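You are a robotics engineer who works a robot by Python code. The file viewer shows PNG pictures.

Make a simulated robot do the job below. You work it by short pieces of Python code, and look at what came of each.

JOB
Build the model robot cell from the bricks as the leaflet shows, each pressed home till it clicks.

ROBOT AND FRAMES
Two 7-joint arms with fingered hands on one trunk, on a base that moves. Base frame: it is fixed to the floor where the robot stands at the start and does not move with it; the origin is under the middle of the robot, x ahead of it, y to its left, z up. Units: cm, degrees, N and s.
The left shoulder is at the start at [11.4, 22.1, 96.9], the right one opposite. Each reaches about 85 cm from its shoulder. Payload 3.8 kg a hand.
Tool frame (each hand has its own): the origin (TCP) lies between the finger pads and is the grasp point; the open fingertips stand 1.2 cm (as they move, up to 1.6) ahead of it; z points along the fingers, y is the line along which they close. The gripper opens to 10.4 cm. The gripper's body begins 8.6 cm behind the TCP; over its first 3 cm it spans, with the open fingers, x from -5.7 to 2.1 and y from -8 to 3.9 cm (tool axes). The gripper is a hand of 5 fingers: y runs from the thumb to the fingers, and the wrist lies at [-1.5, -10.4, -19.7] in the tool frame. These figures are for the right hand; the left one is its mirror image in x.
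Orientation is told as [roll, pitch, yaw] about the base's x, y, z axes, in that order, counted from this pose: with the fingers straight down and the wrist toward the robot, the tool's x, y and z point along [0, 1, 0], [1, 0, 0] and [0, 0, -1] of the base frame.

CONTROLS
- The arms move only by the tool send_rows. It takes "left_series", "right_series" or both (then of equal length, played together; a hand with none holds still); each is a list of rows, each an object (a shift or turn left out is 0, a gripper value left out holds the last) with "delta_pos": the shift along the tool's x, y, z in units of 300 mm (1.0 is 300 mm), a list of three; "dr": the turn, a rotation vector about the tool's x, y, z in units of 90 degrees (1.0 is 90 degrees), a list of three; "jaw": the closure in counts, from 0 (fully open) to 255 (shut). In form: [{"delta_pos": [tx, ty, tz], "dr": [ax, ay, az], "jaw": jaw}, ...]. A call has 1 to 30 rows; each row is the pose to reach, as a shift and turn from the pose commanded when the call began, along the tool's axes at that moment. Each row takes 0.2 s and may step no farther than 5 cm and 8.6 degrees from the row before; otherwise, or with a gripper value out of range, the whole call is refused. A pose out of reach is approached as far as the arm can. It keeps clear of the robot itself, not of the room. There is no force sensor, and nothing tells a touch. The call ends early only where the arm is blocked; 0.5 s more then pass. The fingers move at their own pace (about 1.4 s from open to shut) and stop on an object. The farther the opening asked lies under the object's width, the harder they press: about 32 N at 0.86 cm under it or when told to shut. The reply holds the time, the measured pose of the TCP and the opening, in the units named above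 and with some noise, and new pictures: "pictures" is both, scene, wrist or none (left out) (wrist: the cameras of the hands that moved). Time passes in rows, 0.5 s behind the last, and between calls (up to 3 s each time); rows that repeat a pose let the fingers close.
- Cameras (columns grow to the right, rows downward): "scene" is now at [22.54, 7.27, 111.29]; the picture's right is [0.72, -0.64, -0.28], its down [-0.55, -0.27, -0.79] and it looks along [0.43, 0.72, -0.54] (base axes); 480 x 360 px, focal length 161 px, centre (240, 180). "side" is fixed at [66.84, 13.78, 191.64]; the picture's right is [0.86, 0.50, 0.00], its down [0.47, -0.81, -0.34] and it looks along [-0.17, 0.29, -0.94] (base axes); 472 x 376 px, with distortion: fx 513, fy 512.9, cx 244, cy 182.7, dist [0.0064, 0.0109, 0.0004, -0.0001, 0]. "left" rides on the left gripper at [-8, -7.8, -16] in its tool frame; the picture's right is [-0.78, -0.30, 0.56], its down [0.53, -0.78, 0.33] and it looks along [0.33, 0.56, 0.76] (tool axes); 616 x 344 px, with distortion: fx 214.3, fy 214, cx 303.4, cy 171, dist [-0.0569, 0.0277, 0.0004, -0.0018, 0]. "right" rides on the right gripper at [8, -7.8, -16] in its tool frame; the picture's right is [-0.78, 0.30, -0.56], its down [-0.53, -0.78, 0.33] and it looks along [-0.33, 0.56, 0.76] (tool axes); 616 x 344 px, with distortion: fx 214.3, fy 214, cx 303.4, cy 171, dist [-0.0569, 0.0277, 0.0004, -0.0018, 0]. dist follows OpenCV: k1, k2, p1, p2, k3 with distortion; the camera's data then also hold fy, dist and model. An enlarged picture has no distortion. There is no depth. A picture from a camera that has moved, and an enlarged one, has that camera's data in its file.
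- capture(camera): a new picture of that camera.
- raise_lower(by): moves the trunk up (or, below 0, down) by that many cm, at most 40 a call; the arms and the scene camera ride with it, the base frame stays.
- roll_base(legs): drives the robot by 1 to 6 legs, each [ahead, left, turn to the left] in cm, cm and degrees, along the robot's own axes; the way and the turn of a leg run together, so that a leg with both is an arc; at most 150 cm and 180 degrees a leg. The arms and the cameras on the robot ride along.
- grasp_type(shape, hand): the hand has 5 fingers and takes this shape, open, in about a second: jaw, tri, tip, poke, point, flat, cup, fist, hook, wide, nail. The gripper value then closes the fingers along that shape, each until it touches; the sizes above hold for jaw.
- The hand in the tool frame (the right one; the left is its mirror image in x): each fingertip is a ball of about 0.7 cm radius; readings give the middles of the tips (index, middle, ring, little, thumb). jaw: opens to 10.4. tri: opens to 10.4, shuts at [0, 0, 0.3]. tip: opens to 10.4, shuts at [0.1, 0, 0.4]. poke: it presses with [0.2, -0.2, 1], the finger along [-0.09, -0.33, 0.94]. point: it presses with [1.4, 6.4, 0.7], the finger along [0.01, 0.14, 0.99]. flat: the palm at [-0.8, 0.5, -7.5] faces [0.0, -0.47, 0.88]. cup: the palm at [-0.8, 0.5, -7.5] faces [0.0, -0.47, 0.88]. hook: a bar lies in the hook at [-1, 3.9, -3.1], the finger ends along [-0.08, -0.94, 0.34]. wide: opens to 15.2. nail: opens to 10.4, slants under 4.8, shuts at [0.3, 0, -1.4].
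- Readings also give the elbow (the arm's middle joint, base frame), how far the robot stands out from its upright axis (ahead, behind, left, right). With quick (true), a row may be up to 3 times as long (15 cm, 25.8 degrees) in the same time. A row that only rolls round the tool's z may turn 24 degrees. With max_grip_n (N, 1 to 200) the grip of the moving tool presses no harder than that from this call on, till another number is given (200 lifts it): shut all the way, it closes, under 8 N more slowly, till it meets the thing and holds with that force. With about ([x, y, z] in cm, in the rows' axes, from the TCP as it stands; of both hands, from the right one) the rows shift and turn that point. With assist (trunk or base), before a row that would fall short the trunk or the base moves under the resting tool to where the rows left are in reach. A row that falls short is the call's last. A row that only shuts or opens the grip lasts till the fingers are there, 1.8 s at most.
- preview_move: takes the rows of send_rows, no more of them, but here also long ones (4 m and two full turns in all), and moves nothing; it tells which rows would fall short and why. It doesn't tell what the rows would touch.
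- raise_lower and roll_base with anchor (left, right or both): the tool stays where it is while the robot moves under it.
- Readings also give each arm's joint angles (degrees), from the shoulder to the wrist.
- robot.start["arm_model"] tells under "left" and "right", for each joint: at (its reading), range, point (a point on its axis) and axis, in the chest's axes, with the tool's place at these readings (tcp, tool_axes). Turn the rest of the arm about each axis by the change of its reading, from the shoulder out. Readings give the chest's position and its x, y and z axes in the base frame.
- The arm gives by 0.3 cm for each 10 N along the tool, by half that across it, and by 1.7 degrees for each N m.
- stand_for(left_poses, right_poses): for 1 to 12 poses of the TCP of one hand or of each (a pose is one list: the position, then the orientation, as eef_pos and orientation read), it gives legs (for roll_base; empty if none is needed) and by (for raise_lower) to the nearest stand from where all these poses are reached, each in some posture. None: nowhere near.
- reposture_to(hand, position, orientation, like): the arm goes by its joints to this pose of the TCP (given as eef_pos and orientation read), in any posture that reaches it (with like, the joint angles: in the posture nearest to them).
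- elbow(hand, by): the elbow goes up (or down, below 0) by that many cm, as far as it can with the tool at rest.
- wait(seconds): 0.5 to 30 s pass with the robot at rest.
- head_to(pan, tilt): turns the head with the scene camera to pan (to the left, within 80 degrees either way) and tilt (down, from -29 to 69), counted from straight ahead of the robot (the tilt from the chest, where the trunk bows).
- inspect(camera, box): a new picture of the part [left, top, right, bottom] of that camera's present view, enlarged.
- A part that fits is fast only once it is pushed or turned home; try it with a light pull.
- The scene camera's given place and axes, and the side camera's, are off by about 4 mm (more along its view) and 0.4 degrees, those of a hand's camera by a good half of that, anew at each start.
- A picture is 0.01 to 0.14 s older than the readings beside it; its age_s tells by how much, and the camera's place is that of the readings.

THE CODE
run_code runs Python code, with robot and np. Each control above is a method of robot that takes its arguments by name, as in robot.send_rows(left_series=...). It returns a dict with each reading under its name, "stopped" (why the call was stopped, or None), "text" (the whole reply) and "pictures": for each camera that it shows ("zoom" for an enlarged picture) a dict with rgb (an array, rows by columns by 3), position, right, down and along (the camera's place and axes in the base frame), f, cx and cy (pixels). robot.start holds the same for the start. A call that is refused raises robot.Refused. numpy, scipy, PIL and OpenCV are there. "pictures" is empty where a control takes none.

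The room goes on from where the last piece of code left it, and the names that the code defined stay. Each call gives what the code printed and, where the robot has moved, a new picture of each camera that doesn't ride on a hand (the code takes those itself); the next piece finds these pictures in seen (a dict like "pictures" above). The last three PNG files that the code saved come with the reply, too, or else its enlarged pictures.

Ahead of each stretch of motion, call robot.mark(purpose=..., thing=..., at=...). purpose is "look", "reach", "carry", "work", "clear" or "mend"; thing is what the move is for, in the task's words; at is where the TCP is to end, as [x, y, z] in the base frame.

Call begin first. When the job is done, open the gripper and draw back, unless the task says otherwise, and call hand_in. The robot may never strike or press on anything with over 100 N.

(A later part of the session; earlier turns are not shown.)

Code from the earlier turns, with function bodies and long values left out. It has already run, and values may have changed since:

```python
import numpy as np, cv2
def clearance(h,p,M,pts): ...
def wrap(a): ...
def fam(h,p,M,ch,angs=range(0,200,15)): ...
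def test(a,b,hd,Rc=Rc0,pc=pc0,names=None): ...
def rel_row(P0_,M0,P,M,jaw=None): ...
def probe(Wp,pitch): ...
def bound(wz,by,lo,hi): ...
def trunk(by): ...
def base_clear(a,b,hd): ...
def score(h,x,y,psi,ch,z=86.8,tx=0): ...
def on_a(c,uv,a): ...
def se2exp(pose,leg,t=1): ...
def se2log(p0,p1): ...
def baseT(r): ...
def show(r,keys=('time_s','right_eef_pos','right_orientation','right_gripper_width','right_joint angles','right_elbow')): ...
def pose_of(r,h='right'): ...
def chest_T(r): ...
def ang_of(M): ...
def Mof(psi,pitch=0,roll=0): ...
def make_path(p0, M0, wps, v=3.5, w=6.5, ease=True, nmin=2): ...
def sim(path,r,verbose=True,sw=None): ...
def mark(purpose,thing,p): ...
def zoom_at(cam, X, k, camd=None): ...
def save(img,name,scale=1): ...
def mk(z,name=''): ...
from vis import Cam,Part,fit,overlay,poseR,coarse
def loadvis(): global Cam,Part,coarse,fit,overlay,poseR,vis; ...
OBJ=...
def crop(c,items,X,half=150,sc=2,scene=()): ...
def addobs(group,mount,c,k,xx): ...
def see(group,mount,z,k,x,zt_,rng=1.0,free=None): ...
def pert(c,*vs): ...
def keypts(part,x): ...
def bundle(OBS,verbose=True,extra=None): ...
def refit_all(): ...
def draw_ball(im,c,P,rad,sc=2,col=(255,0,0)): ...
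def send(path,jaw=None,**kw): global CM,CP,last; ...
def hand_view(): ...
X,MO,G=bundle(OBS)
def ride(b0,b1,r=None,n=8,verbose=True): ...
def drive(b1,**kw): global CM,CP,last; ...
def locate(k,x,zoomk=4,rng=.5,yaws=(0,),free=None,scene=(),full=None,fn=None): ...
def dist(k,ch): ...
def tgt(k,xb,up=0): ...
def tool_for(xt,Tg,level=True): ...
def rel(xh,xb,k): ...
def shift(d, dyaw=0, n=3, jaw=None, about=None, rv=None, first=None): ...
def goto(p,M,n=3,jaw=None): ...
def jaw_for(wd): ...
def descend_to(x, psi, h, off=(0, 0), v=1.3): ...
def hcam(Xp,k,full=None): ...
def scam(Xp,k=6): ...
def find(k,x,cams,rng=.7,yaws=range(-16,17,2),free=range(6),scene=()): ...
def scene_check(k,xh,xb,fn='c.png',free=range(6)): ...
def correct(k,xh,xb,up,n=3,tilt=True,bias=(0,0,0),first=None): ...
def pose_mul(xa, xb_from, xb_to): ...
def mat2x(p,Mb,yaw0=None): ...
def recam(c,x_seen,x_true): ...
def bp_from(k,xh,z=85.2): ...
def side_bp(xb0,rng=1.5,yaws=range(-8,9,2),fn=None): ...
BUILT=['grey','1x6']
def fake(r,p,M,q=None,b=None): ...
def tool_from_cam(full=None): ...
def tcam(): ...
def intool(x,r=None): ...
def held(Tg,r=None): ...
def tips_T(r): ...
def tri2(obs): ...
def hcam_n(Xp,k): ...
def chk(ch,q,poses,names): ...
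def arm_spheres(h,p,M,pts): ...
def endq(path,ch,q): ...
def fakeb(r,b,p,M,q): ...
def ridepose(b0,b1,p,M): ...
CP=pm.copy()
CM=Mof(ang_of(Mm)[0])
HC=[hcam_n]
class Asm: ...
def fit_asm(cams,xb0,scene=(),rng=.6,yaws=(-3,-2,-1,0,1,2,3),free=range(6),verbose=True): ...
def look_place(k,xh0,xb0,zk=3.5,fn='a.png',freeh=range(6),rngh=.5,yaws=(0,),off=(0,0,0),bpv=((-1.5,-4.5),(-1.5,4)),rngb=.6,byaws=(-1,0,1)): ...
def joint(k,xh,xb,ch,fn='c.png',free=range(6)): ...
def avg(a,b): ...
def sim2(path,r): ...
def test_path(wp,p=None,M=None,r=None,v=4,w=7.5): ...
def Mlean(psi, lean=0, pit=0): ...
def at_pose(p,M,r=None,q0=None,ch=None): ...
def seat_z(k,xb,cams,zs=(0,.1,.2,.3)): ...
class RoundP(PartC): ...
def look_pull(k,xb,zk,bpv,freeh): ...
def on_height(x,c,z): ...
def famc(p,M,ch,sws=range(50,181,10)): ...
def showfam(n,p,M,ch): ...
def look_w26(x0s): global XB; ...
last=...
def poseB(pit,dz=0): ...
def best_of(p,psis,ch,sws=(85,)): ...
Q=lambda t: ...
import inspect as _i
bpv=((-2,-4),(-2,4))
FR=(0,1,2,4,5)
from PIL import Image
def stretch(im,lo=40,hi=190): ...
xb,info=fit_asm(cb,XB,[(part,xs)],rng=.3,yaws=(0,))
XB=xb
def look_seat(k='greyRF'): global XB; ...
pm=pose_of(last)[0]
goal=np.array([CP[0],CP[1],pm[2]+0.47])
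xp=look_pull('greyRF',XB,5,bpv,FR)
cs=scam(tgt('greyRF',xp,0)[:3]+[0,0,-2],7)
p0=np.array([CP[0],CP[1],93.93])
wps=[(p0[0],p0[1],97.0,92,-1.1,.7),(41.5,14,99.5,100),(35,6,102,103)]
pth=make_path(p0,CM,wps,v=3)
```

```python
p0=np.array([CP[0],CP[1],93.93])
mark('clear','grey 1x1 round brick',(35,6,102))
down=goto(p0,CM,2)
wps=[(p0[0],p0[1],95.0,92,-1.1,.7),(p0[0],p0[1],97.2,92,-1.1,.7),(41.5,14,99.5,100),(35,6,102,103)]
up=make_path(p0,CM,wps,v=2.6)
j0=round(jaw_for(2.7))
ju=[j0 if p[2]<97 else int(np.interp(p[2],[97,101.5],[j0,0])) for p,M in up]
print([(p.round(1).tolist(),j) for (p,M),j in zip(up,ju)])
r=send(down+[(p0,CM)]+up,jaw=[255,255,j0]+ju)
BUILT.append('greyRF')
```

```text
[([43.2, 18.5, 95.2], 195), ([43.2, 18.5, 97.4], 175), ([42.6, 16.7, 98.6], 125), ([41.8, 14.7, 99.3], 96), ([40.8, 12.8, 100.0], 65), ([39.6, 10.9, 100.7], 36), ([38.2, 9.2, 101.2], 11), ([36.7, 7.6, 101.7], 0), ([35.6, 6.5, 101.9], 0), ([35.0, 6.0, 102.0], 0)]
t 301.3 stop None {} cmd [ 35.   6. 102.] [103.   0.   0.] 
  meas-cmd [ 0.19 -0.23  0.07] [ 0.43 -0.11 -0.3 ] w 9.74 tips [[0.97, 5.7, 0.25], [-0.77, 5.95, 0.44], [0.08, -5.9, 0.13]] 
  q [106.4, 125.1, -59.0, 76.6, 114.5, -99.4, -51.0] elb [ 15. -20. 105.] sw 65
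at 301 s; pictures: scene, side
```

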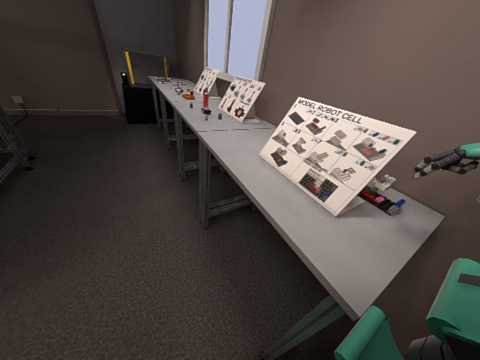

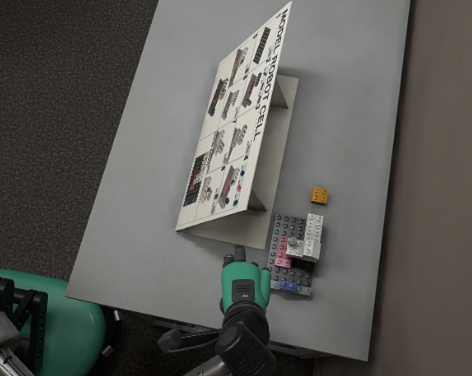

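```python
XB0=np.r_[44.1,17.8,85.2,1.0,0,0]
ch=HC[0](XB0[:3]+[0,0,4],4.5)
cs=scam(XB0[:3]+[0,-1,4],6)
cd=pert(mk(zoom_at('side',XB0[:3]+[0,0,3],4)),MO['side']) if 'side' in MO else mk(zoom_at('side',XB0[:3]+[0,0,3],4))
xb,info=fit_asm([ch],XB0,[],rng=.8,yaws=(-2,-1,0,1,2));XB=xb
save(stretch(overlay(ch,[]),10,230),'a.png')
save(stretch(overlay(cd,[],sc=2),10,230),'b.png')
save(stretch(overlay(cs,[],sc=3),10,230),'c.png')
for k in BUILT:
    try: seat_z(k,xb,[ch],zs=(0,.15))
    except Exception as e: print(k,'n/a',e)
```

```text
asm fit [44.28 17.97 85.06  0.65 -0.16  0.04] n 2558 / 3482 med 0.24 inl 0.90 sd [0.003, 0.005, 0.007, 0.009, 0.017, 0.019] {}
grey height (fit from several starts) [(np.float64(0.11), 30, np.float64(-0.024), [1.46, -0.09]), (np.float64(0.11), 30, np.float64(-0.024), [1.47, -0.09])]
1x6 height (fit from several starts) [(np.float64(0.12), 222, np.float64(0.037), [0.32, -0.35]), (np.float64(0.12), 222, np.float64(0.036), [0.32, -0.35])]
red height (fit from several starts) [(np.float64(0.21), 387, np.float64(0.019), [0.41, -0.48]), (np.float64(0.21), 387, np.float64(0.018), [0.41, -0.47])]
whiteF height (fit from several starts) [(np.float64(0.08), 31, np.float64(-0.013), [1.47, -1.18]), (np.float64(0.08), 31, np.float64(-0.013), [1.47, -1.18])]
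blue height (fit from several starts) [(np.float64(0.12), 92, np.float64(0.066), [0.68, -0.68]), (np.float64(0.12), 92, np.float64(0.066), [0.68, -0.68])]
pink height (fit from several starts) [(np.float64(0.23), 197, np.float64(0.032), [0.93, -0.64]), (np.float64(0.23), 197, np.float64(0.031), [0.94, -0.63])]
green height (fit from several starts) [(np.float64(0.25), 76, np.float64(0.071), [0.03, -0.64]), (np.float64(0.25), 76, np.float64(0.071), [0.04, -0.64])]
greyRB height (fit from several starts) [(np.float64(0.26), 43, np.float64(-0.049), [-4.06, 1.26]), (np.float64(0.26), 43, np.float64(-0.05), [-4.05, 1.26])]
w26 height (fit from several starts) [(np.float64(0.42), 50, np.float64(0.351), [-3.05, -3.02]), (np.float64(0.37), 47, np.float64(0.329), [-4.0, 0.92])]
whiteB height (fit from several starts) [(np.float64(0.17), 75, np.float64(0.024), [0.36, -0.09]), (np.float64(0.17), 75, np.float64(0.023), [0.36, -0.08])]
slope n/a list index out of range
greyRF height (fit from several starts) [(np.float64(0.11), 64, np.float64(0.066), [1.01, -0.28]), (np.float64(0.12), 64, np.float64(0.065), [0.97, -0.25])]
at 304 s; pictures: a.png, b.png, c.png
```

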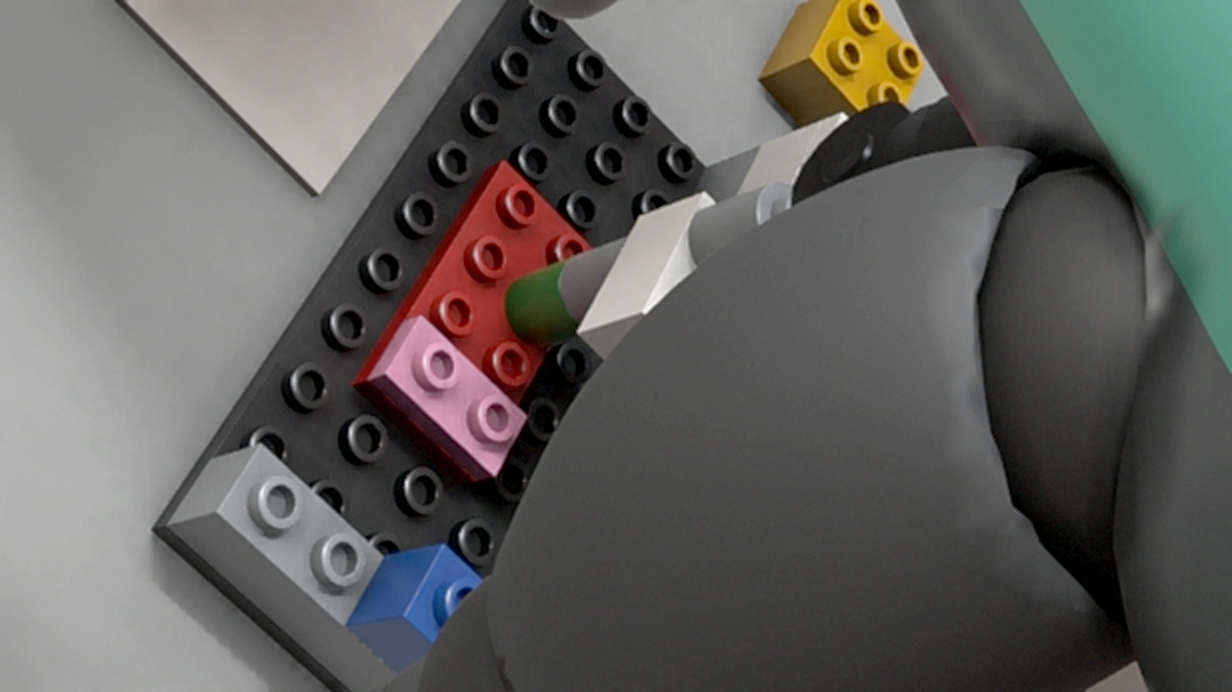

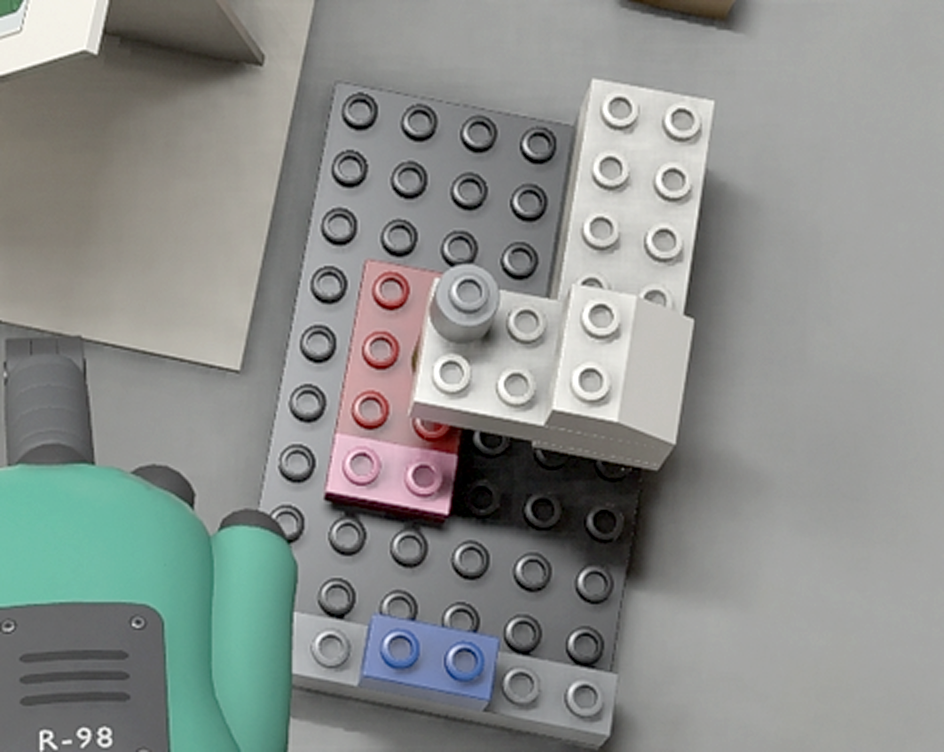

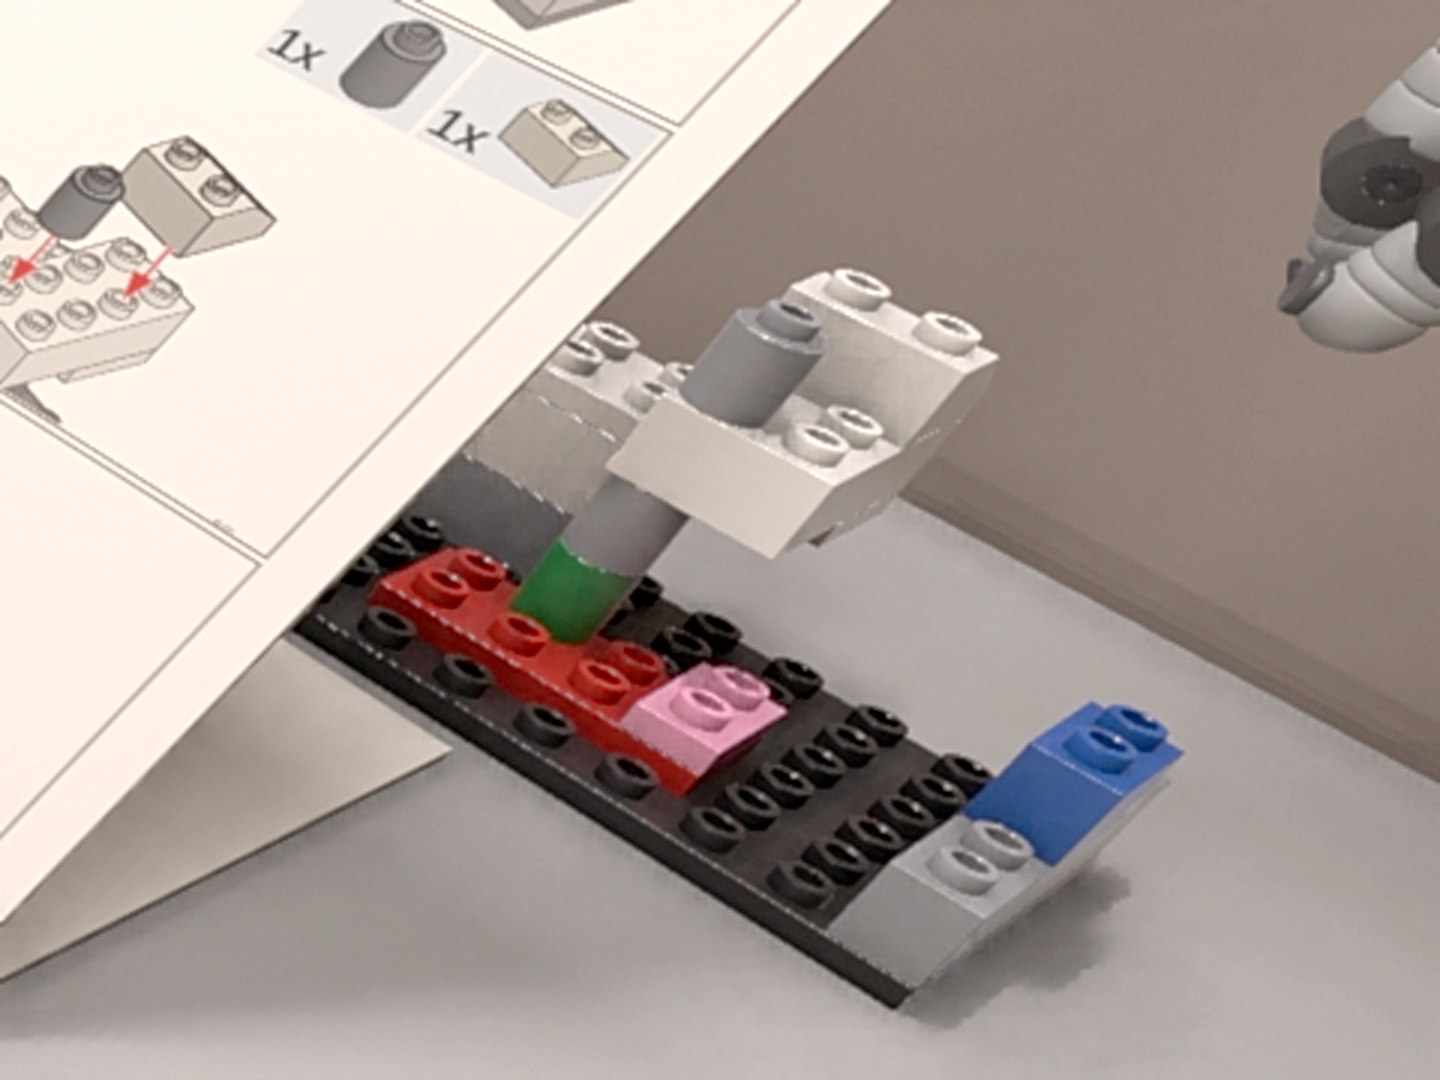

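```python
A=Asm(BUILT)
cs=scam(XB[:3]+[2,1,5],9)
xb2,i0=fit_asm([cs],XB,[],rng=.5,yaws=(0,),free=(0,1,2,3));cs2=recam(cs,xb2,XB)
xb3,i1=fit_asm([cd],XB,[],rng=1.0,yaws=(-1,0,1),free=(0,1,2,3));cd2=recam(cd,xb3,XB)
for k in ('w26','slope','whiteB','greyRF','whiteF'):
    try: seat_z(k,XB,[cs2,cd2],zs=(0,.15,.3))
    except Exception as e: print(k,'n/a',e)
save(np.hstack([stretch(overlay(cs2,[],sc=3),10,230)[200:1000,250:1150],stretch(overlay(cs2,[(A,XB)],sc=3),10,230)[200:1000,250:1150]]),'a.png')
z=robot.inspect(camera='scene',box=[290,165,350,210])['pictures']['zoom']['rgb']
save(np.array(Image.fromarray(z).resize((1200,900),Image.BICUBIC)),'b.png')
z=robot.inspect(camera='scene',box=[255,90,420,215])['pictures']['zoom']['rgb']
save(np.array(Image.fromarray(z).resize((1440,1080),Image.BICUBIC)),'c.png')
```

```text
asm fit [44.31 17.84 85.3   0.56 -0.16  0.04] n 2552 / 3394 med 0.45 inl 0.73 sd [0.023, 0.004, 0.01, 0.031] {}
asm fit [44.4  17.92 85.18  0.65 -0.16  0.04] n 4315 / 4762 med 0.33 inl 0.82 sd [0.001, 0.004, 0.016, 0.01] {}
w26 height (fit from several starts) [(np.float64(0.24), 759, np.float64(0.014), [0.17, -0.7]), (np.float64(0.28), 737, np.float64(0.039), [0.72, -0.87]), (np.float64(0.44), 667, np.float64(0.214), [3.42, -2.15])]
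slope height (fit from several starts) [(np.float64(0.22), 456, np.float64(0.006), [0.37, -0.51]), (np.float64(0.25), 405, np.float64(0.104), [1.13, -0.63]), (np.float64(0.36), 346, np.float64(0.271), [2.22, -1.04])]
whiteB height (fit from several starts) [(np.float64(0.25), 545, np.float64(0.023), [0.58, -0.48]), (np.float64(0.33), 508, np.float64(0.107), [1.18, -0.6]), (np.float64(0.41), 440, np.float64(0.322), [2.23, -0.85])]
greyRF height (fit from several starts) [(np.float64(0.29), 312, np.float64(0.022), [0.19, -1.02]), (np.float64(0.42), 271, np.float64(0.107), [0.68, -0.89]), (np.float64(0.5), 251, np.float64(0.27), [1.64, -1.11])]
whiteF height (fit from several starts) [(np.float64(0.19), 77, np.float64(-0.064), [-0.88, 1.26]), (np.float64(0.21), 76, np.float64(-0.056), [-0.42, 1.65]), (np.float64(0.25), 178, np.float64(0.218), [0.22, 0.31])]
at 310 s; pictures: a.png, b.png, c.png
```

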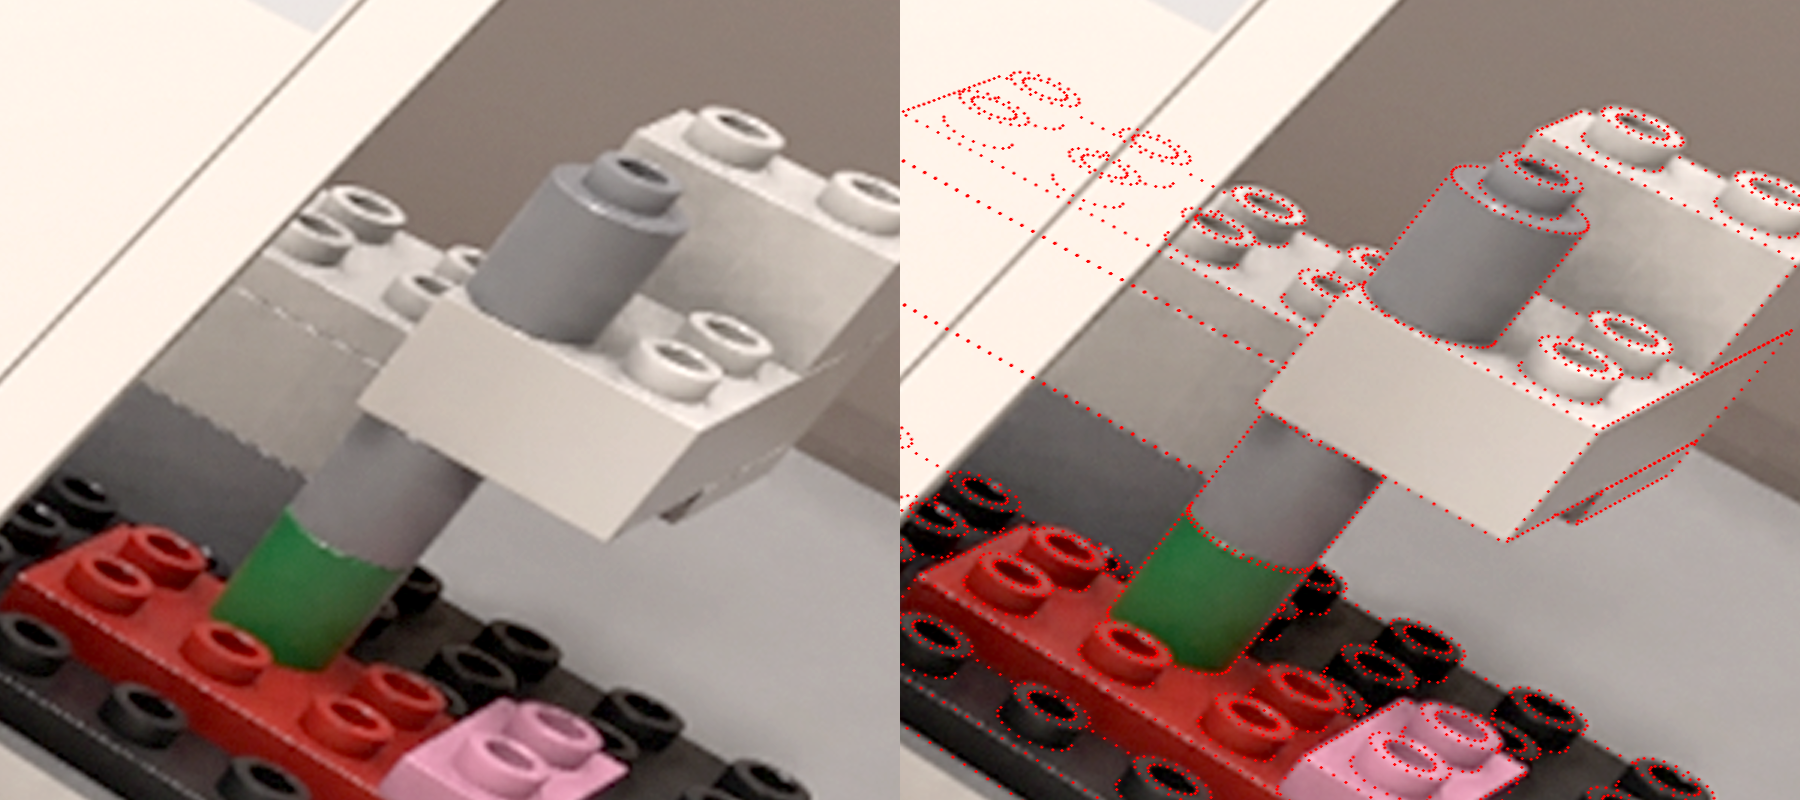

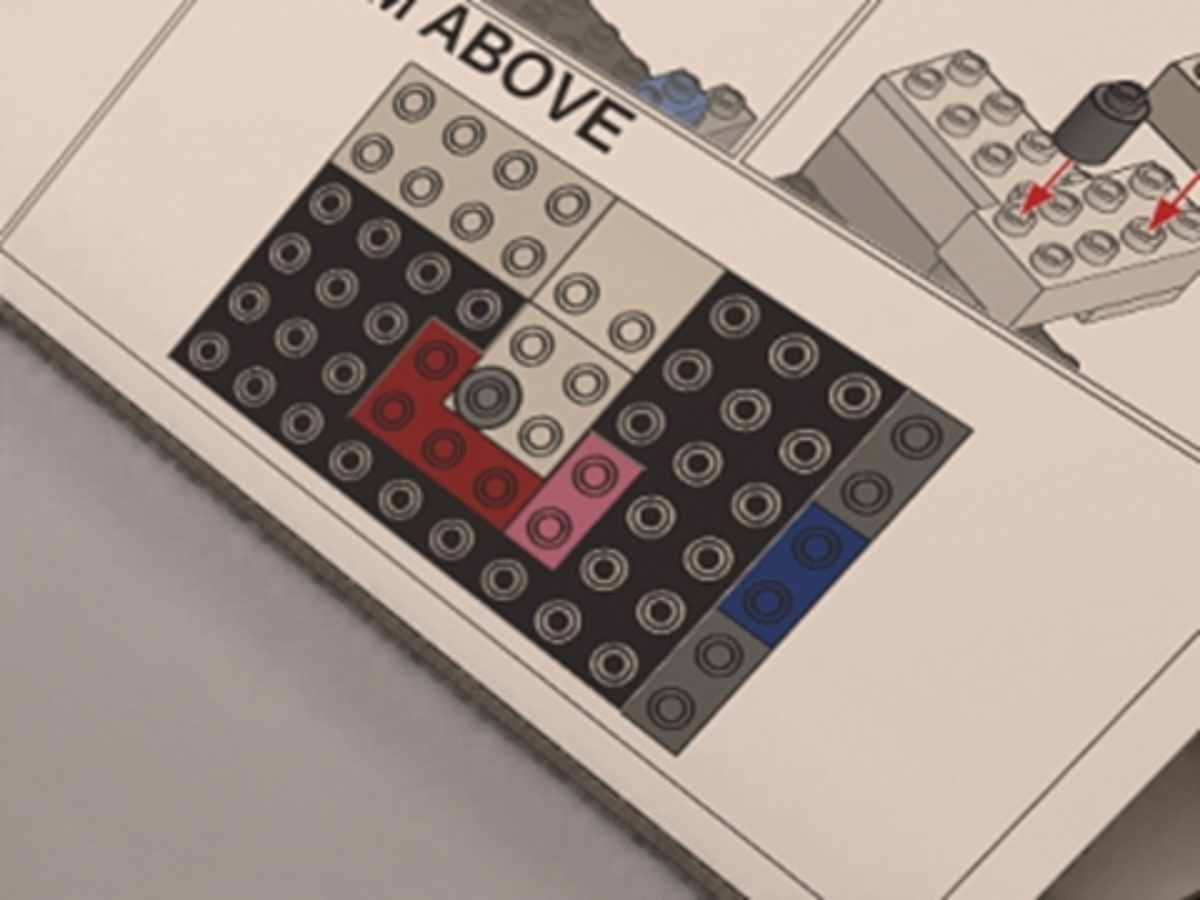

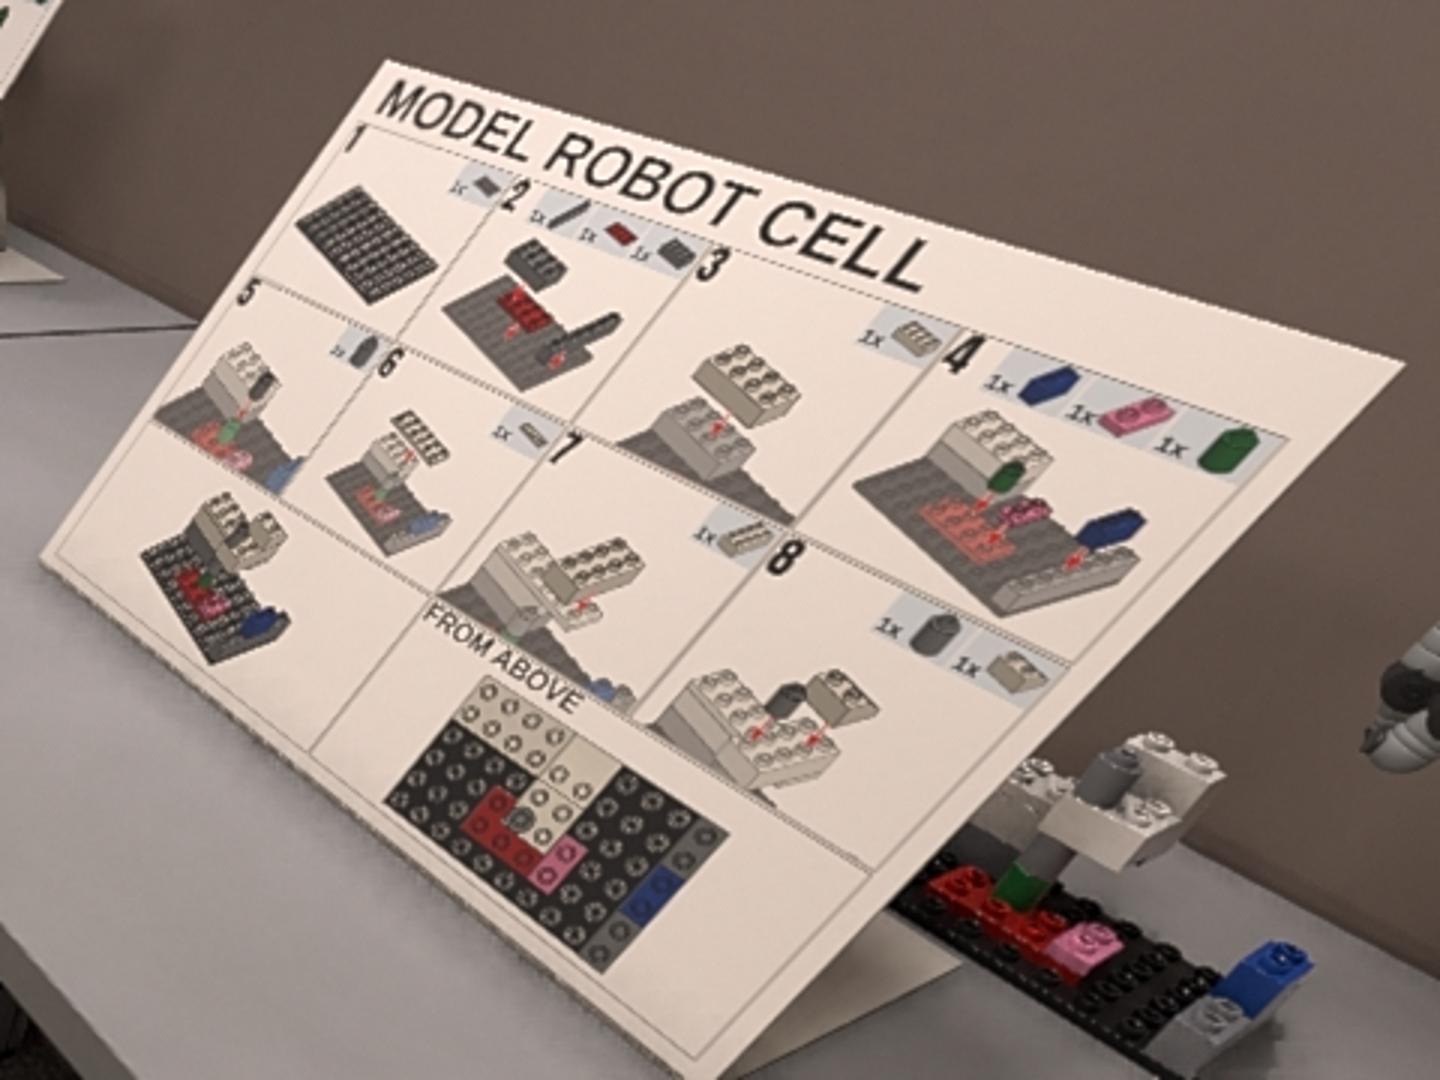

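Request:
hand_in()

```text
Handed in.
```

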